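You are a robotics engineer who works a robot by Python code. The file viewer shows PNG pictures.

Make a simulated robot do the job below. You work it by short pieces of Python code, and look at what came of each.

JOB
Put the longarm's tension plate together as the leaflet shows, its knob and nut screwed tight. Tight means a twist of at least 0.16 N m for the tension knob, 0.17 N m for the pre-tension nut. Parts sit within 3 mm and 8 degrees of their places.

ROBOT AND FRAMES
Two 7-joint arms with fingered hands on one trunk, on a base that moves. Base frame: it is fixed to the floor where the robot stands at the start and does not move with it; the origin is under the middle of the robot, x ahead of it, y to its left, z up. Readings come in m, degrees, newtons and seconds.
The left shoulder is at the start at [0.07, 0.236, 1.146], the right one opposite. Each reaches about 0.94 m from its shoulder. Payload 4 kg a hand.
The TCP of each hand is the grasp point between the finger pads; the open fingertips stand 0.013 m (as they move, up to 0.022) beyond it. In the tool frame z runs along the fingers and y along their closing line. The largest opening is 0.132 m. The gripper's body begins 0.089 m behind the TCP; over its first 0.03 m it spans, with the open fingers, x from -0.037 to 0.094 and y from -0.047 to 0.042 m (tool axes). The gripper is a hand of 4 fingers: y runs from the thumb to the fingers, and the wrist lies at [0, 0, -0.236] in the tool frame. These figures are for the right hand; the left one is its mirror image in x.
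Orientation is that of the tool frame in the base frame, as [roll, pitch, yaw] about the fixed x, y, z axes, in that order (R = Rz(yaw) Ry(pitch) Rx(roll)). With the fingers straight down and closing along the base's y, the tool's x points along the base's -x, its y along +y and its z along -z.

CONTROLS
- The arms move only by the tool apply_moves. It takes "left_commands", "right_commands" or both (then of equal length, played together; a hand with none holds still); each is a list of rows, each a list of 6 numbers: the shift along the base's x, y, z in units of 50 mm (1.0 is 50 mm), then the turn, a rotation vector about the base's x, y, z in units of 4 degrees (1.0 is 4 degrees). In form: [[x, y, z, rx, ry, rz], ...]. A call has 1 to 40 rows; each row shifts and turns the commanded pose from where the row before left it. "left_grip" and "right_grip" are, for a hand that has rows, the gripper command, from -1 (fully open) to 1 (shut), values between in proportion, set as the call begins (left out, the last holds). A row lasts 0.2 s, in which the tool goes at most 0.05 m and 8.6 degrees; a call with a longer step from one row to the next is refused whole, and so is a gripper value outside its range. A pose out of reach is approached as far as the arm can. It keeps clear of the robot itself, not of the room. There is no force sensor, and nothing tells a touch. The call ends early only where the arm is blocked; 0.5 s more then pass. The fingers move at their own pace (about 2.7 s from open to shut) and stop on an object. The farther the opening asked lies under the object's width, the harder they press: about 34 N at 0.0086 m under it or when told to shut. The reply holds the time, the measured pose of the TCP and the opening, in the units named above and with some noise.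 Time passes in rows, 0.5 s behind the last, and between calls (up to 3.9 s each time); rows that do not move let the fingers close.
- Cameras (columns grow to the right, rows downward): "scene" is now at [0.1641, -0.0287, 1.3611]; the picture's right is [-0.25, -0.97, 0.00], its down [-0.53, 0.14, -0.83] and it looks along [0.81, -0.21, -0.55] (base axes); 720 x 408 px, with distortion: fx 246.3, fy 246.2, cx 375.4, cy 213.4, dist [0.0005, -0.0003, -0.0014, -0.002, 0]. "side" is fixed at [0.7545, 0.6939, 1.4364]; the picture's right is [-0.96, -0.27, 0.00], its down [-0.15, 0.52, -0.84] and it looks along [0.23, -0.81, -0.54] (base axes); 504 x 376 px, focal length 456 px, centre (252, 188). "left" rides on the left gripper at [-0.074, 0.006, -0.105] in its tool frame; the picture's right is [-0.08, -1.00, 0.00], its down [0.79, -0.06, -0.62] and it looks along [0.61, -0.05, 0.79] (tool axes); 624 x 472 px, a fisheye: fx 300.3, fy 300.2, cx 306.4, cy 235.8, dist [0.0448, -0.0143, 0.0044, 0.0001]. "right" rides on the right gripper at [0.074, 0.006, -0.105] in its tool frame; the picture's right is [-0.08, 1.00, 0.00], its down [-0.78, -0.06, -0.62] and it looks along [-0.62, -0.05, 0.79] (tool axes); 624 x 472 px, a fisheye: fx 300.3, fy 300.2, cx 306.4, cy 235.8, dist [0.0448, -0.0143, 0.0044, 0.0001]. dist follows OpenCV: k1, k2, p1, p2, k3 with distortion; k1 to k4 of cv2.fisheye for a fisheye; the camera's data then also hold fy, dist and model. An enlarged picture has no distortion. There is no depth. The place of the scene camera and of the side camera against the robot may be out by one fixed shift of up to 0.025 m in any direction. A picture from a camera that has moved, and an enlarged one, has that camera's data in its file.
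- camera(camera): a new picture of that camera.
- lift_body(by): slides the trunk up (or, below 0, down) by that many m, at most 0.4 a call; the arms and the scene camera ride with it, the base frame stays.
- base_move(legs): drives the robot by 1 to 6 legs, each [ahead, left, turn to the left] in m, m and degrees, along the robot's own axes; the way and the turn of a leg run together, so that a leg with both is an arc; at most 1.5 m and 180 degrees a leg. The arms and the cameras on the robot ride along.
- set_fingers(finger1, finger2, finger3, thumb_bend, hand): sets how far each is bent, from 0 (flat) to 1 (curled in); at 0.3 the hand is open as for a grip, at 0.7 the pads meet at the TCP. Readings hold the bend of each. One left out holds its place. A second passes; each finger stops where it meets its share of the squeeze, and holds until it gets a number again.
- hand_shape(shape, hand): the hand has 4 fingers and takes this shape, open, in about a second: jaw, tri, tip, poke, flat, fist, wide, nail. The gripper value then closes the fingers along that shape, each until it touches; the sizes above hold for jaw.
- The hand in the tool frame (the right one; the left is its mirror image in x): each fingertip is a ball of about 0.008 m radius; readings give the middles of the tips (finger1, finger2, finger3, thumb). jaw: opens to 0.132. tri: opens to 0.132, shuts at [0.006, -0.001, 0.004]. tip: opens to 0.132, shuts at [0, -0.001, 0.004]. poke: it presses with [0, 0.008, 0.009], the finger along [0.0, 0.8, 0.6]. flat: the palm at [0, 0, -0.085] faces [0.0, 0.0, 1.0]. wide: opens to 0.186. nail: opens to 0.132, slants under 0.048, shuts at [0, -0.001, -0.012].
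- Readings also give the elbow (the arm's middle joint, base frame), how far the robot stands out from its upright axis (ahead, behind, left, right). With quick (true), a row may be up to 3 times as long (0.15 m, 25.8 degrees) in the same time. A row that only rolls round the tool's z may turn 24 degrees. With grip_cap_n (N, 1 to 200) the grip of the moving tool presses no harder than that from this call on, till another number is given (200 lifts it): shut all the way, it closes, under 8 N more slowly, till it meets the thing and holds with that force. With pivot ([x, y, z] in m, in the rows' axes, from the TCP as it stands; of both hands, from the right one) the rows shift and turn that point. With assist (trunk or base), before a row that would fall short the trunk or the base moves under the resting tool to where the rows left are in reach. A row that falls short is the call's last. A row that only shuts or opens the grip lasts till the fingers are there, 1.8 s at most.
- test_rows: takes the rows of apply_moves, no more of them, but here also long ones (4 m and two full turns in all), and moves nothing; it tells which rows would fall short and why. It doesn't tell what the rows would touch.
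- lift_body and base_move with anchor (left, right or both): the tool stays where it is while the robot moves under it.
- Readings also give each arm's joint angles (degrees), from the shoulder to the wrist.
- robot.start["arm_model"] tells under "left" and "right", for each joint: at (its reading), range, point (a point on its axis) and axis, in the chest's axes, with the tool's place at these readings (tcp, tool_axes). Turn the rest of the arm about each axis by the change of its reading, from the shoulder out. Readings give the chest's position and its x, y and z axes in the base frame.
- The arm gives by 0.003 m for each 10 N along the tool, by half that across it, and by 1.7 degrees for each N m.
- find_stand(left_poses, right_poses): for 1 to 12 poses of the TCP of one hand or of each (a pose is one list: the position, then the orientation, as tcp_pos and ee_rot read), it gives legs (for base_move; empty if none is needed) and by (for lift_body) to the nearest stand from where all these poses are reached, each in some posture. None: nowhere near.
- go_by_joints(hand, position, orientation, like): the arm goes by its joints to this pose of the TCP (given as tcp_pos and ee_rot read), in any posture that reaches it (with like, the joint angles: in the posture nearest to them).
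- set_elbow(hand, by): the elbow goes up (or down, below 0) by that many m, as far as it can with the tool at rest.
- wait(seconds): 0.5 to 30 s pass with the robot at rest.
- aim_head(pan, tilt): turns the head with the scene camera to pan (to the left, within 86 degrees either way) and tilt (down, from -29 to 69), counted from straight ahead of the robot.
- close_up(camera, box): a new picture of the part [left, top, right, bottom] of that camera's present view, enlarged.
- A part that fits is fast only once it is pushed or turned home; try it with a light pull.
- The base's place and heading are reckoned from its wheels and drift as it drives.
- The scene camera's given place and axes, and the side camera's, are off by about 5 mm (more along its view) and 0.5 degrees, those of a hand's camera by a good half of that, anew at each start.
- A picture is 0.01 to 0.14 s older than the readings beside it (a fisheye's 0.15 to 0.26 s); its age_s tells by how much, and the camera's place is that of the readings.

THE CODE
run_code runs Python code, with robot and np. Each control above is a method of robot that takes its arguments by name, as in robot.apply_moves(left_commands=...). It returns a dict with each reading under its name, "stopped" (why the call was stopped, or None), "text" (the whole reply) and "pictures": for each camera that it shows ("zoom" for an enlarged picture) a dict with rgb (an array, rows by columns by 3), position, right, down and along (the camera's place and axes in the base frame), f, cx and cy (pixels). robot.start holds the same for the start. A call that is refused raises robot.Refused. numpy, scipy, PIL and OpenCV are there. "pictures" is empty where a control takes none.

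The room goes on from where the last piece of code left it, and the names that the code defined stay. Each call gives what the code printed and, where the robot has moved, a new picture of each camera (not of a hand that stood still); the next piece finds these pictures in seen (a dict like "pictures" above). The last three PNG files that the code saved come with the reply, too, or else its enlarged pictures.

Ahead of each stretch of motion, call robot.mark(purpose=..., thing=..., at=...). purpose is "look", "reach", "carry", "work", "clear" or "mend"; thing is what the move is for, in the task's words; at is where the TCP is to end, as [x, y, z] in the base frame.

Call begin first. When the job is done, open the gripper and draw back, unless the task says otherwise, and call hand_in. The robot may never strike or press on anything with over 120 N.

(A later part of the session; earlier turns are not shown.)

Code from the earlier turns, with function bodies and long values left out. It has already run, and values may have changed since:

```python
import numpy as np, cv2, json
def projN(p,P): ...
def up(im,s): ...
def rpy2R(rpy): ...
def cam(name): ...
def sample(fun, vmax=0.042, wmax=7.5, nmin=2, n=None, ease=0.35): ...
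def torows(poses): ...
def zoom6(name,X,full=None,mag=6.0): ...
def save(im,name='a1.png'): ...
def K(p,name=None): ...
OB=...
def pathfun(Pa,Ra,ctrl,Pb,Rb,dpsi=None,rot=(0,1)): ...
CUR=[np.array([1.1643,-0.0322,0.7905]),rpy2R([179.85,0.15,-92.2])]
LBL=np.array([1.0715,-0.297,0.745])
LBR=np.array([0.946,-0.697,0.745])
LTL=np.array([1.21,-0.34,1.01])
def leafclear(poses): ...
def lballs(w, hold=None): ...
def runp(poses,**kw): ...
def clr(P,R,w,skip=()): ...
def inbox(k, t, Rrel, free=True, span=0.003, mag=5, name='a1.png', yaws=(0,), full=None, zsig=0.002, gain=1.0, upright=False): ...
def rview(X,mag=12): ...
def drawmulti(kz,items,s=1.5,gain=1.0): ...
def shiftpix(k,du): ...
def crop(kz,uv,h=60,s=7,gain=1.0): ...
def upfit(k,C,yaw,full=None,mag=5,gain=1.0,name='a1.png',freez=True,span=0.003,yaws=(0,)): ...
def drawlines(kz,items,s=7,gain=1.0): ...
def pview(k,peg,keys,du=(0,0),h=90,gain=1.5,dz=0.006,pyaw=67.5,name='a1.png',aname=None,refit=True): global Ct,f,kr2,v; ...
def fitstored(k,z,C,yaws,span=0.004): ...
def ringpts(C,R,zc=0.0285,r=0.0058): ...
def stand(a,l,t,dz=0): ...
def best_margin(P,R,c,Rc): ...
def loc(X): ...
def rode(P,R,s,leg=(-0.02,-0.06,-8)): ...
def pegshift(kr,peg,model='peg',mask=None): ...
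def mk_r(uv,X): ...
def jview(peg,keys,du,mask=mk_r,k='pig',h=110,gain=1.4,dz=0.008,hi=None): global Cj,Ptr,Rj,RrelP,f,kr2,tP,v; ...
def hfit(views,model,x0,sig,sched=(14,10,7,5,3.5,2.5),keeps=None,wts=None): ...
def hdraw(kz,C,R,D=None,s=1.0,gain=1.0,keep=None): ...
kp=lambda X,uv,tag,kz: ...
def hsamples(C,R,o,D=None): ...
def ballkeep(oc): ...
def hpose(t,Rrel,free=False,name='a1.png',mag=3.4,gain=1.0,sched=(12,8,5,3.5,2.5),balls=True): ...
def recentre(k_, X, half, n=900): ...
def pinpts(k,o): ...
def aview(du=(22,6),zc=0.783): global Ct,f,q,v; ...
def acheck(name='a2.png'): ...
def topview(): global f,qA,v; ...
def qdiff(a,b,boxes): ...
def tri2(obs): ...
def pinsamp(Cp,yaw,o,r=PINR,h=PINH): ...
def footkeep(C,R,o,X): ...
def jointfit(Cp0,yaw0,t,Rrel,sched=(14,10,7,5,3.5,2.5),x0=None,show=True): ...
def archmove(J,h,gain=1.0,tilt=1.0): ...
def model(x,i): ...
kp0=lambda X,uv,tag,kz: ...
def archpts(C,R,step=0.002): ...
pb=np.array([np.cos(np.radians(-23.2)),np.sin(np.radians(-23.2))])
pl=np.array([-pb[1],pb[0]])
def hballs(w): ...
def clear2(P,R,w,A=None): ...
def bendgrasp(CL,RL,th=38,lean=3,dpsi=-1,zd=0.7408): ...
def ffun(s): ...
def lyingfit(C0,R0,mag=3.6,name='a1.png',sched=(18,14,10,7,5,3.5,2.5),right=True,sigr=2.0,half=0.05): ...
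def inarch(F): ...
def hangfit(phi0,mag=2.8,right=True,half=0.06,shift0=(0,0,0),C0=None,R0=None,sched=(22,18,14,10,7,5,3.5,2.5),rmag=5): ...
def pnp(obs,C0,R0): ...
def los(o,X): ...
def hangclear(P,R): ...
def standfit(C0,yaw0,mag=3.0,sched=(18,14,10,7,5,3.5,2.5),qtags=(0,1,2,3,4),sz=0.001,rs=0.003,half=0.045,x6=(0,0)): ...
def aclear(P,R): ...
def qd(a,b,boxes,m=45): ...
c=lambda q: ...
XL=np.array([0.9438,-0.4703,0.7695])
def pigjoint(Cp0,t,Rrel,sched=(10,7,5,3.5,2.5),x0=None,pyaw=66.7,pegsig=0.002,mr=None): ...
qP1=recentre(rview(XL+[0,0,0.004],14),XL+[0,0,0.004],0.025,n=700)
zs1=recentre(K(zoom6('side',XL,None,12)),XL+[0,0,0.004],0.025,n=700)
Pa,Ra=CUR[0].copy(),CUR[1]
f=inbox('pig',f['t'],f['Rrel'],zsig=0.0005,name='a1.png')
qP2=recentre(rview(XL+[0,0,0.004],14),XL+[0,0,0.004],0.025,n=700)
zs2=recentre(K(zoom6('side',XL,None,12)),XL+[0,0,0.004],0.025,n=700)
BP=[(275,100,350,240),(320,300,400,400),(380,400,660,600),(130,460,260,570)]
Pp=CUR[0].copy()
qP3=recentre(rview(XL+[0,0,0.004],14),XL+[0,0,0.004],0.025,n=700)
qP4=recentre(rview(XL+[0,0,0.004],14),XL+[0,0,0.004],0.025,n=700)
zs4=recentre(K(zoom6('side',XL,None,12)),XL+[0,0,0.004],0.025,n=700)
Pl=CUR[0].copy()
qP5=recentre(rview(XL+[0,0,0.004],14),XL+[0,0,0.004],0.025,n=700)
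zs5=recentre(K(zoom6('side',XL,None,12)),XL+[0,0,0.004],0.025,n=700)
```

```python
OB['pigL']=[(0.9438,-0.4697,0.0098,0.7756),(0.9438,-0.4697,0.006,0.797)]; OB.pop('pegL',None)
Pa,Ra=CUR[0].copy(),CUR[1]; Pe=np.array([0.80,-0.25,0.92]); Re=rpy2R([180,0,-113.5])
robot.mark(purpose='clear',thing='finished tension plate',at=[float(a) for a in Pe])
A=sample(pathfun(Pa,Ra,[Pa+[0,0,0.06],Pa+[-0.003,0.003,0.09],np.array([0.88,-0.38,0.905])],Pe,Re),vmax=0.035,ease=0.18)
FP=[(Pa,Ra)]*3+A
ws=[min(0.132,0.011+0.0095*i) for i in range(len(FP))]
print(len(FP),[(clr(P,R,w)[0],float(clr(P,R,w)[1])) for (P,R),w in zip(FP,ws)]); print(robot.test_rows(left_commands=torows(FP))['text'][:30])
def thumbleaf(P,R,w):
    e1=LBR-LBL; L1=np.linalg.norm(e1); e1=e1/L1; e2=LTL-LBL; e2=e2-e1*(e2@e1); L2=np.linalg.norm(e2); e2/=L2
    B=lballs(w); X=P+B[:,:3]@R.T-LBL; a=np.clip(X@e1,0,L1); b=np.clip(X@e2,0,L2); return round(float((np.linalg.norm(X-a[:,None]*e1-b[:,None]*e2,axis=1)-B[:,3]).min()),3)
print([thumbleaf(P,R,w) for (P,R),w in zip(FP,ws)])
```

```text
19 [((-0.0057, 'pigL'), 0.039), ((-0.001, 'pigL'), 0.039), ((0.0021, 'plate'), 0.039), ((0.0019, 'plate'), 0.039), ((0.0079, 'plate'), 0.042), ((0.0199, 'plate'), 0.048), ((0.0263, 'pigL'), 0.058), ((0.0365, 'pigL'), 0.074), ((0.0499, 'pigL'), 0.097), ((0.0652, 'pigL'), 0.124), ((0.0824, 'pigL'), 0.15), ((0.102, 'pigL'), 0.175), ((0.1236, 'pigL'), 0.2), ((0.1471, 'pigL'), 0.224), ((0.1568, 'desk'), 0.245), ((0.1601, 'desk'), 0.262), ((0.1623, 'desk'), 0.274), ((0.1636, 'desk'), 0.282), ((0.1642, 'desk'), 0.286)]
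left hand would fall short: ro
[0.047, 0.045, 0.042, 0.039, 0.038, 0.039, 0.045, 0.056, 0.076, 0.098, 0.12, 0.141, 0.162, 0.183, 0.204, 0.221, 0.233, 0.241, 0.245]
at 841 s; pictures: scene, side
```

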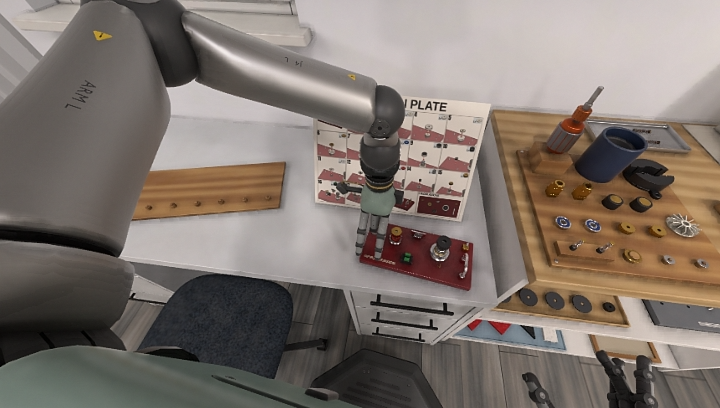

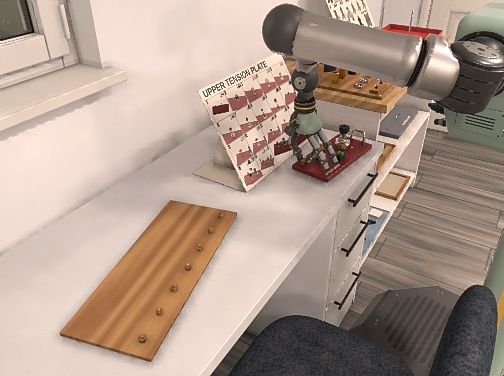

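```python
ok=None
for Pe in [(0.88,-0.22,0.90),(0.90,-0.20,0.89),(0.92,-0.18,0.88)]:
    Pe=np.array(Pe); A=sample(pathfun(Pa,Ra,[Pa+[0,0,0.06],Pa+[-0.003,0.003,0.085],np.array([0.90,-0.37,0.89])],Pe,Re),vmax=0.035,ease=0.18); FP=[(Pa,Ra)]*3+A
    t_=robot.test_rows(left_commands=torows(FP))['text']; print(Pe,t_[:150])
    if 'short' not in t_: ok=FP; break
ws=[min(0.132,0.011+0.0095*i) for i in range(len(FP))]
c1=min(clr(P,R,w)[0][0] for (P,R),w in list(zip(FP,ws))[2:]); c2=min(thumbleaf(P,R,w) for (P,R),w in zip(FP,ws)); print(c1,c2,leafclear(FP))
if ok and c1>0.001 and c2>0.02:
    robot.mark(purpose='clear',thing='finished tension plate',at=[float(a) for a in Pe])
    r=runp(FP,grip=-1.0,cap=30)
    Xm=np.array([0.872,-0.56,0.785]); sc=cam('scene')
    z=zoom6('scene',Xm,sc,4.6); save(up(np.clip(z['rgb']*1.2,0,255).astype(np.uint8),2),'a1.png')
    kr=rview(Xm,3.4); save(up(np.clip(recentre(kr,Xm,0.14,n=1200)['rgb'][300:900]*1.25,0,255).astype(np.uint8),1.2),'a2.png')
    z=zoom6('side',Xm,None,4.5); save(up(z['rgb'],2.4),'a3.png')
```

```text
[ 0.88 -0.22  0.9 ] every row is in reach
left fingertips at the last pose, as now bent (base frame): [[0.806, -0.165, 0.903], [0.869, -0.217, 0.896], [0.788, -0.207, 0.9
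0.0019 0.038 0.039
rows 17 t 847.8 stopped None P [ 0.8811 -0.2258  0.9005] err mm [ 1.06 -5.79  0.46] rpy [ 179.67    0.09 -113.45] w 0.1319 tips [0.0, 0.0744, 0.0048] [-0.0005, -0.0757, 0.0046] q [136.1, 69.8, -124.8, 143.8, -83.7, 16.1, -20.9]
at 848 s; pictures: scene, right, left, side, a1.png, a2.png, a3.png
```

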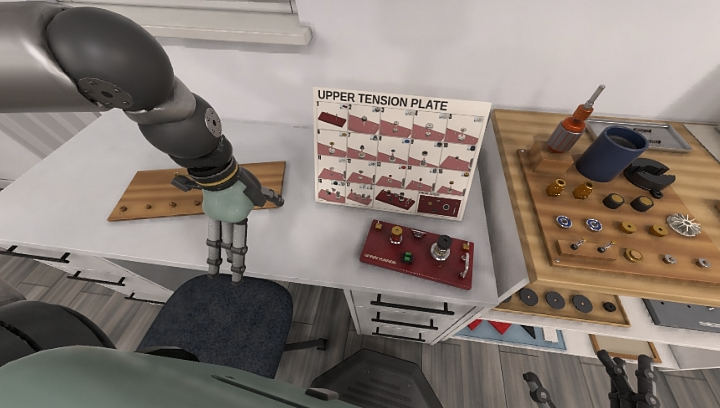

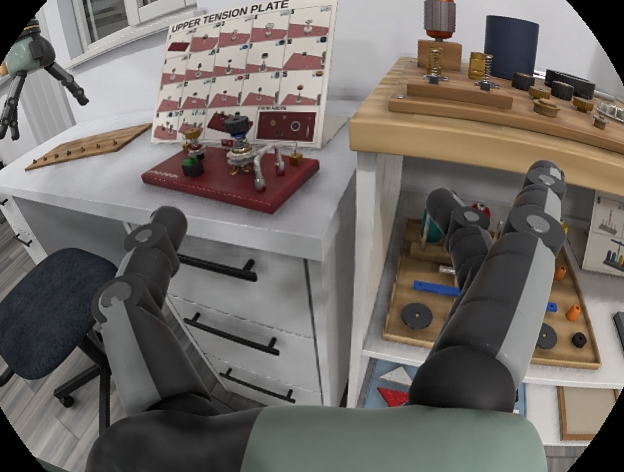

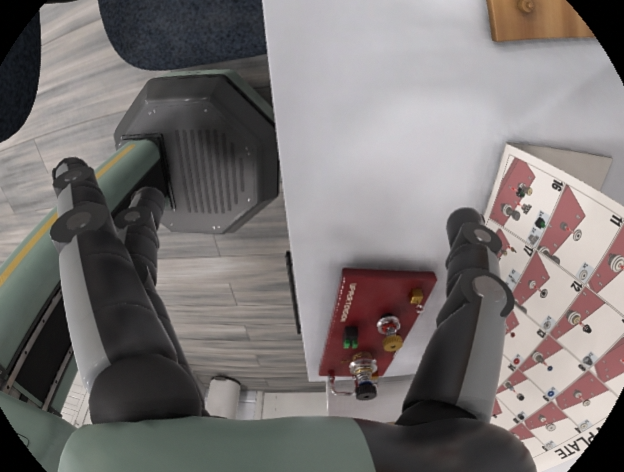

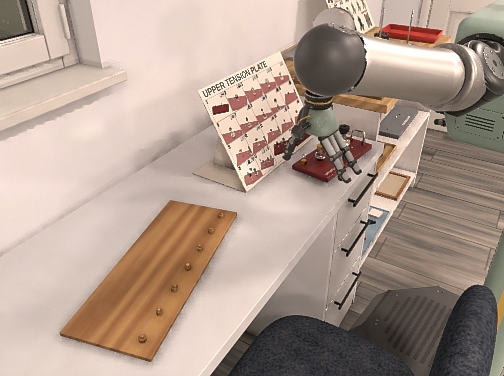

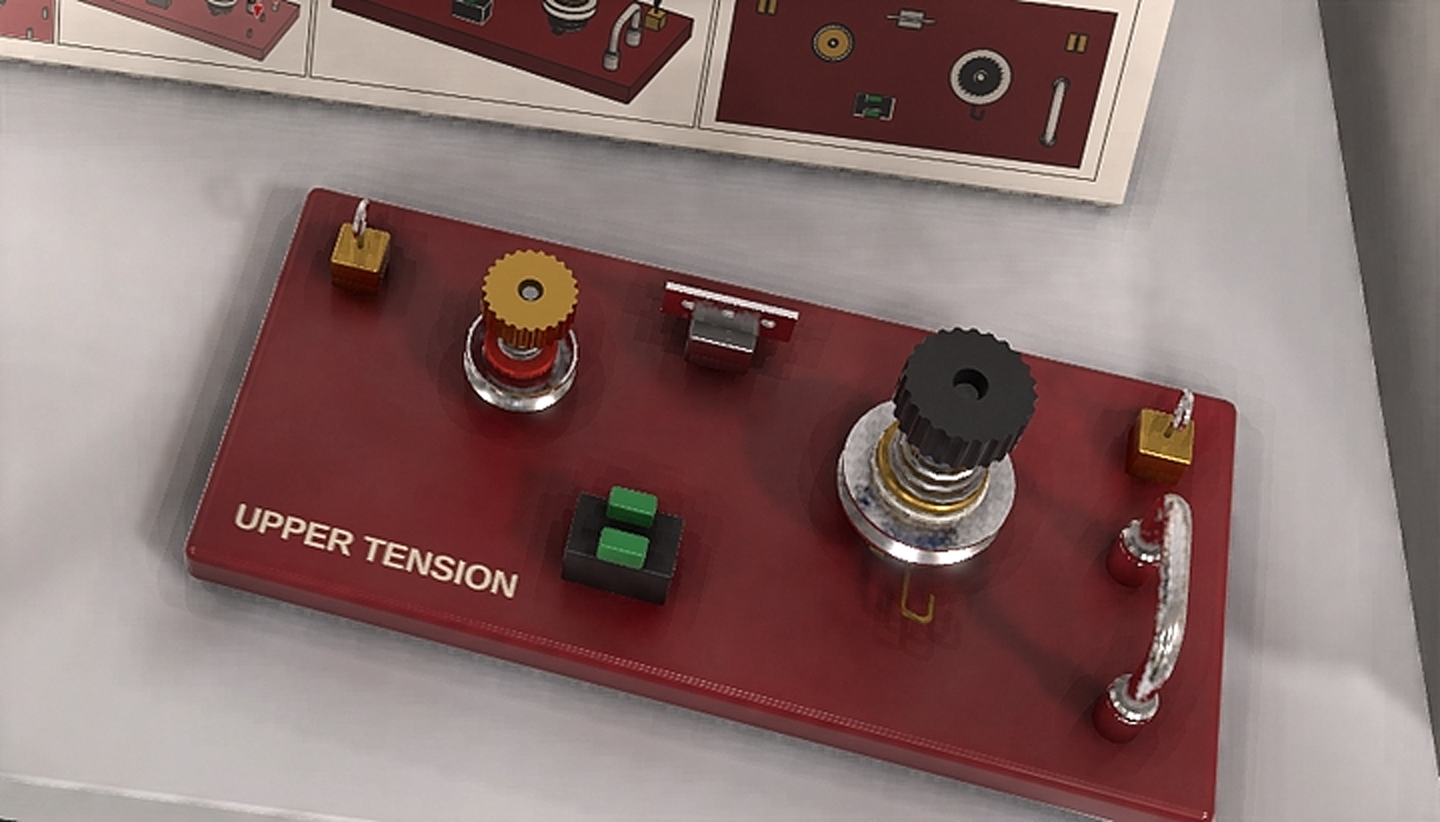

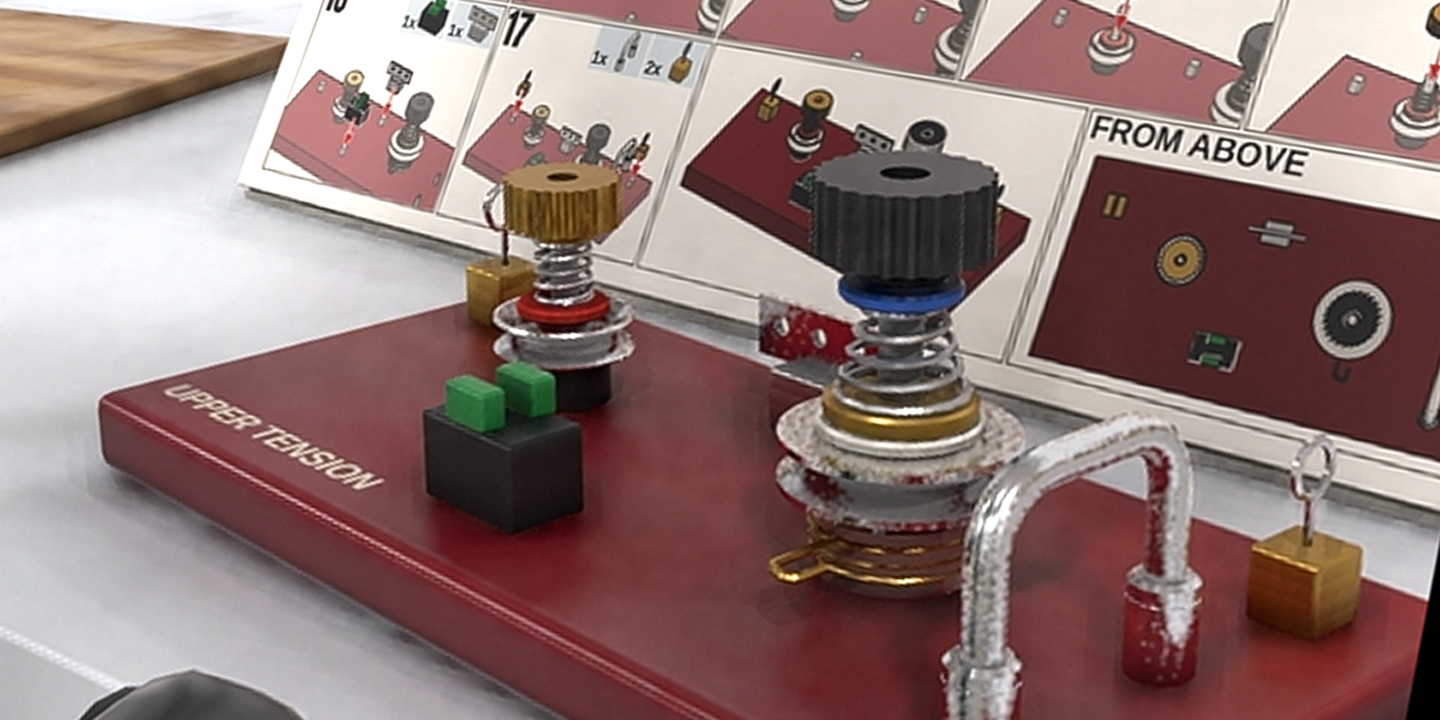

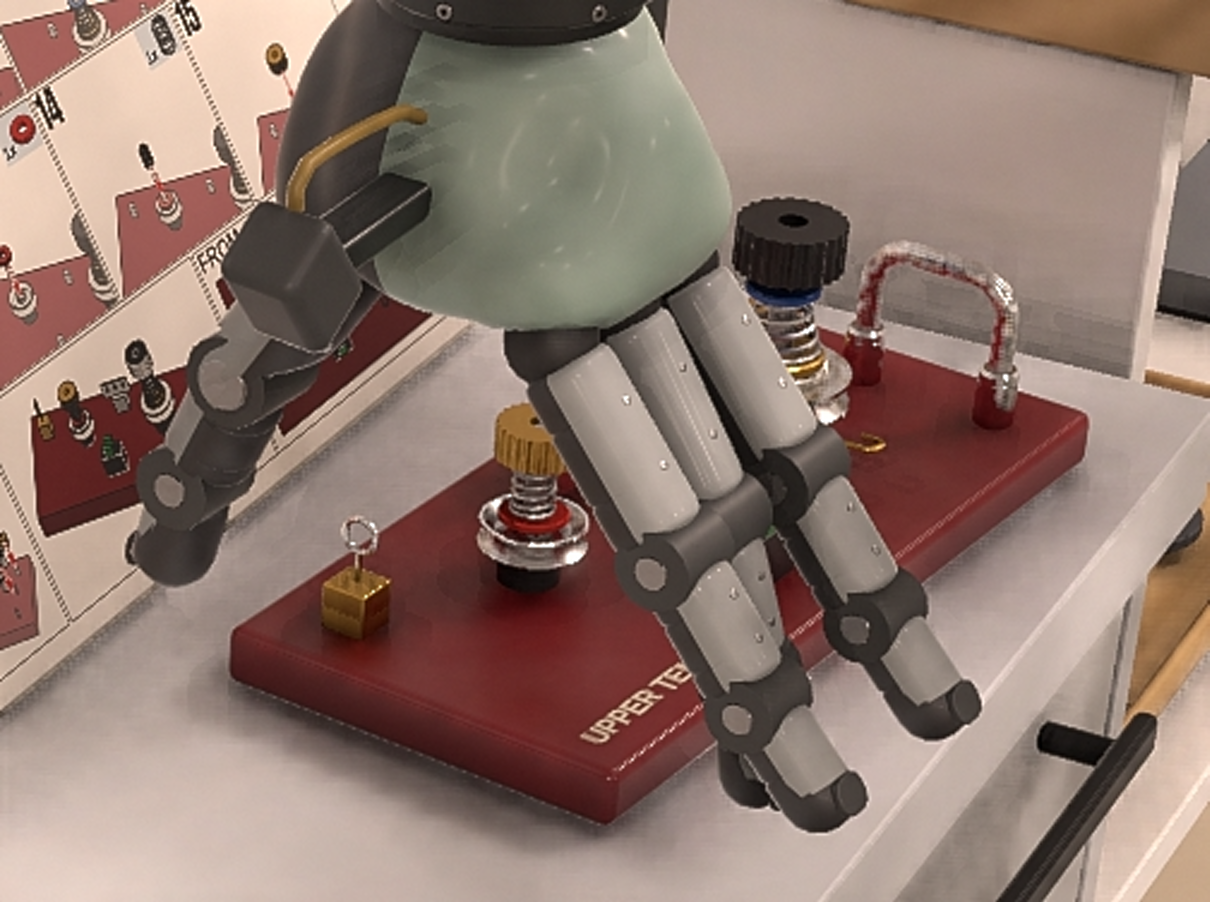

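```python
zl_=robot.close_up(camera='scene',box=[412,190,468,222])['pictures']['zoom']; im=zl_['rgb']; save(up(im,2),'a1.png'); print(im.shape)
ksz=K(zoom6('scene',np.array([0.835,-0.60,0.77]),None,6))
# top view of the real plate at the hook's height
n=700; yy,xx=np.mgrid[0:n,0:n]+0.5; c0=np.array([0.8478,-0.6052])
Pw=np.c_[(c0+((xx-n/2)*0.0001)[...,None]*(-pl)+((yy-n*0.25)*0.0001)[...,None]*(-pb)).reshape(-1,2),np.full(n*n,0.7705)]
uv=projN(ksz,Pw)[0].reshape(n,n,2).astype(np.float32)-0.5
top=cv2.remap(ksz['rgb'],uv[...,0],uv[...,1],cv2.INTER_CUBIC); top=np.clip(top*1.5,0,255).astype(np.uint8); cv2.line(top,(n//2,0),(n//2,n),(0,255,0),1); save(top,'a2.png')
```

```text
(411, 720, 3)
at 848 s; pictures: a1.png, a2.png
```

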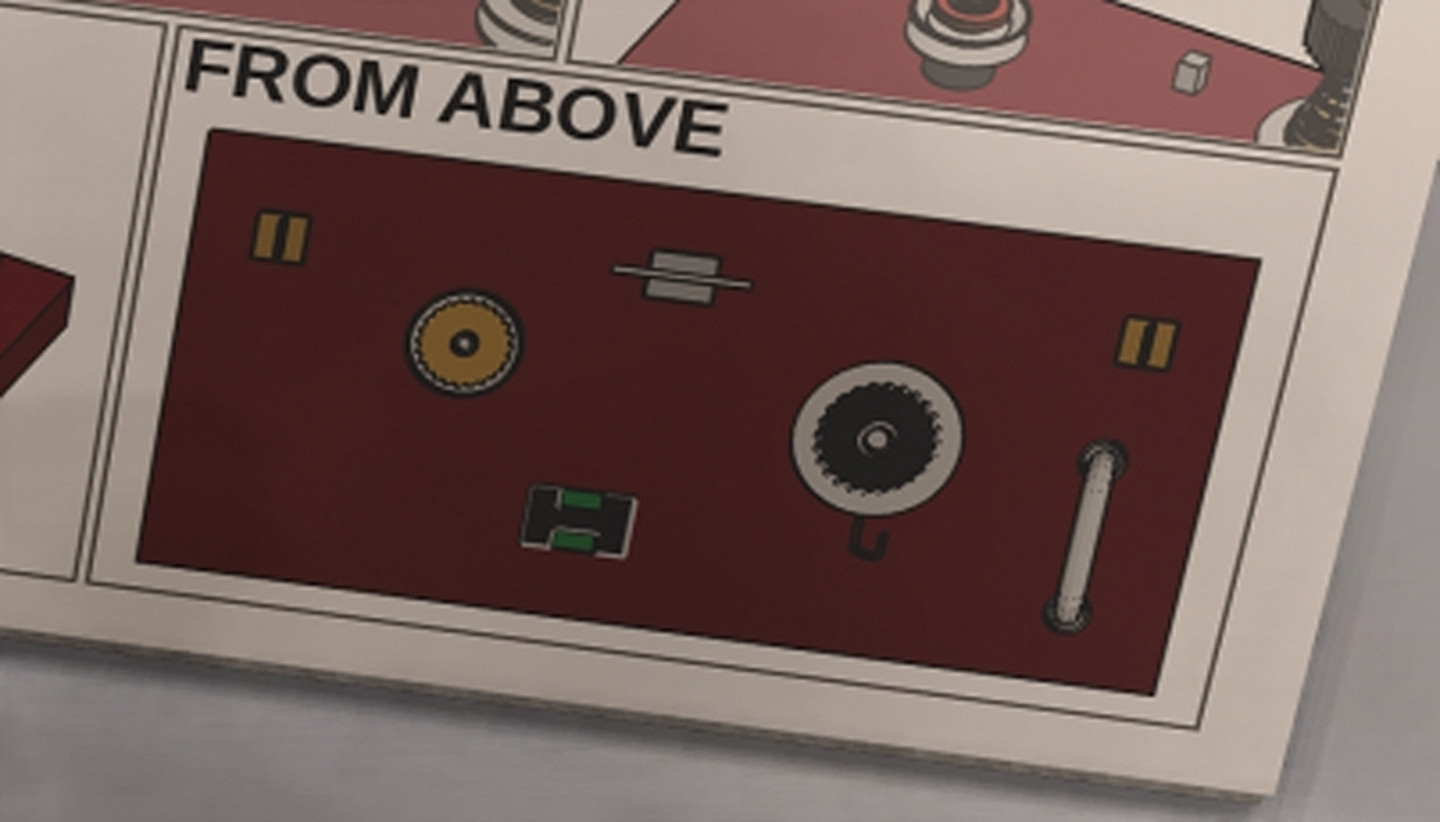

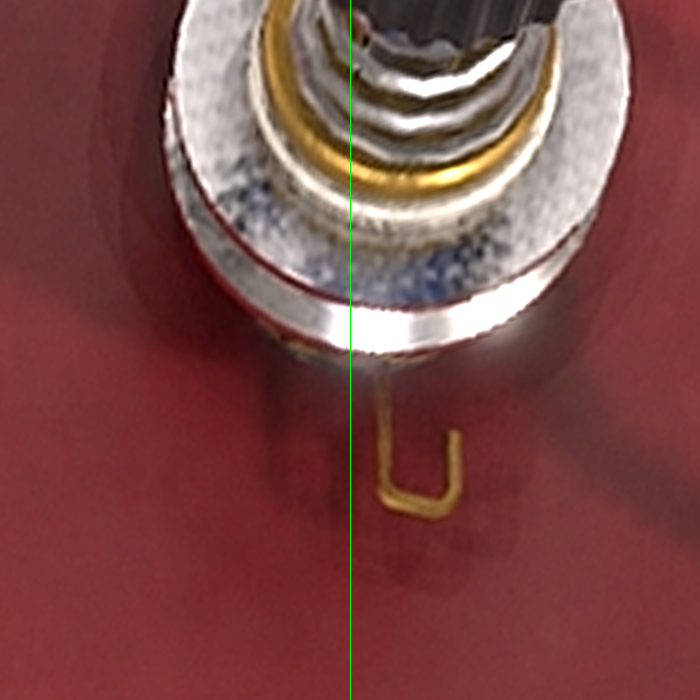

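Request:
hand_in()

```text
Handed in.
```

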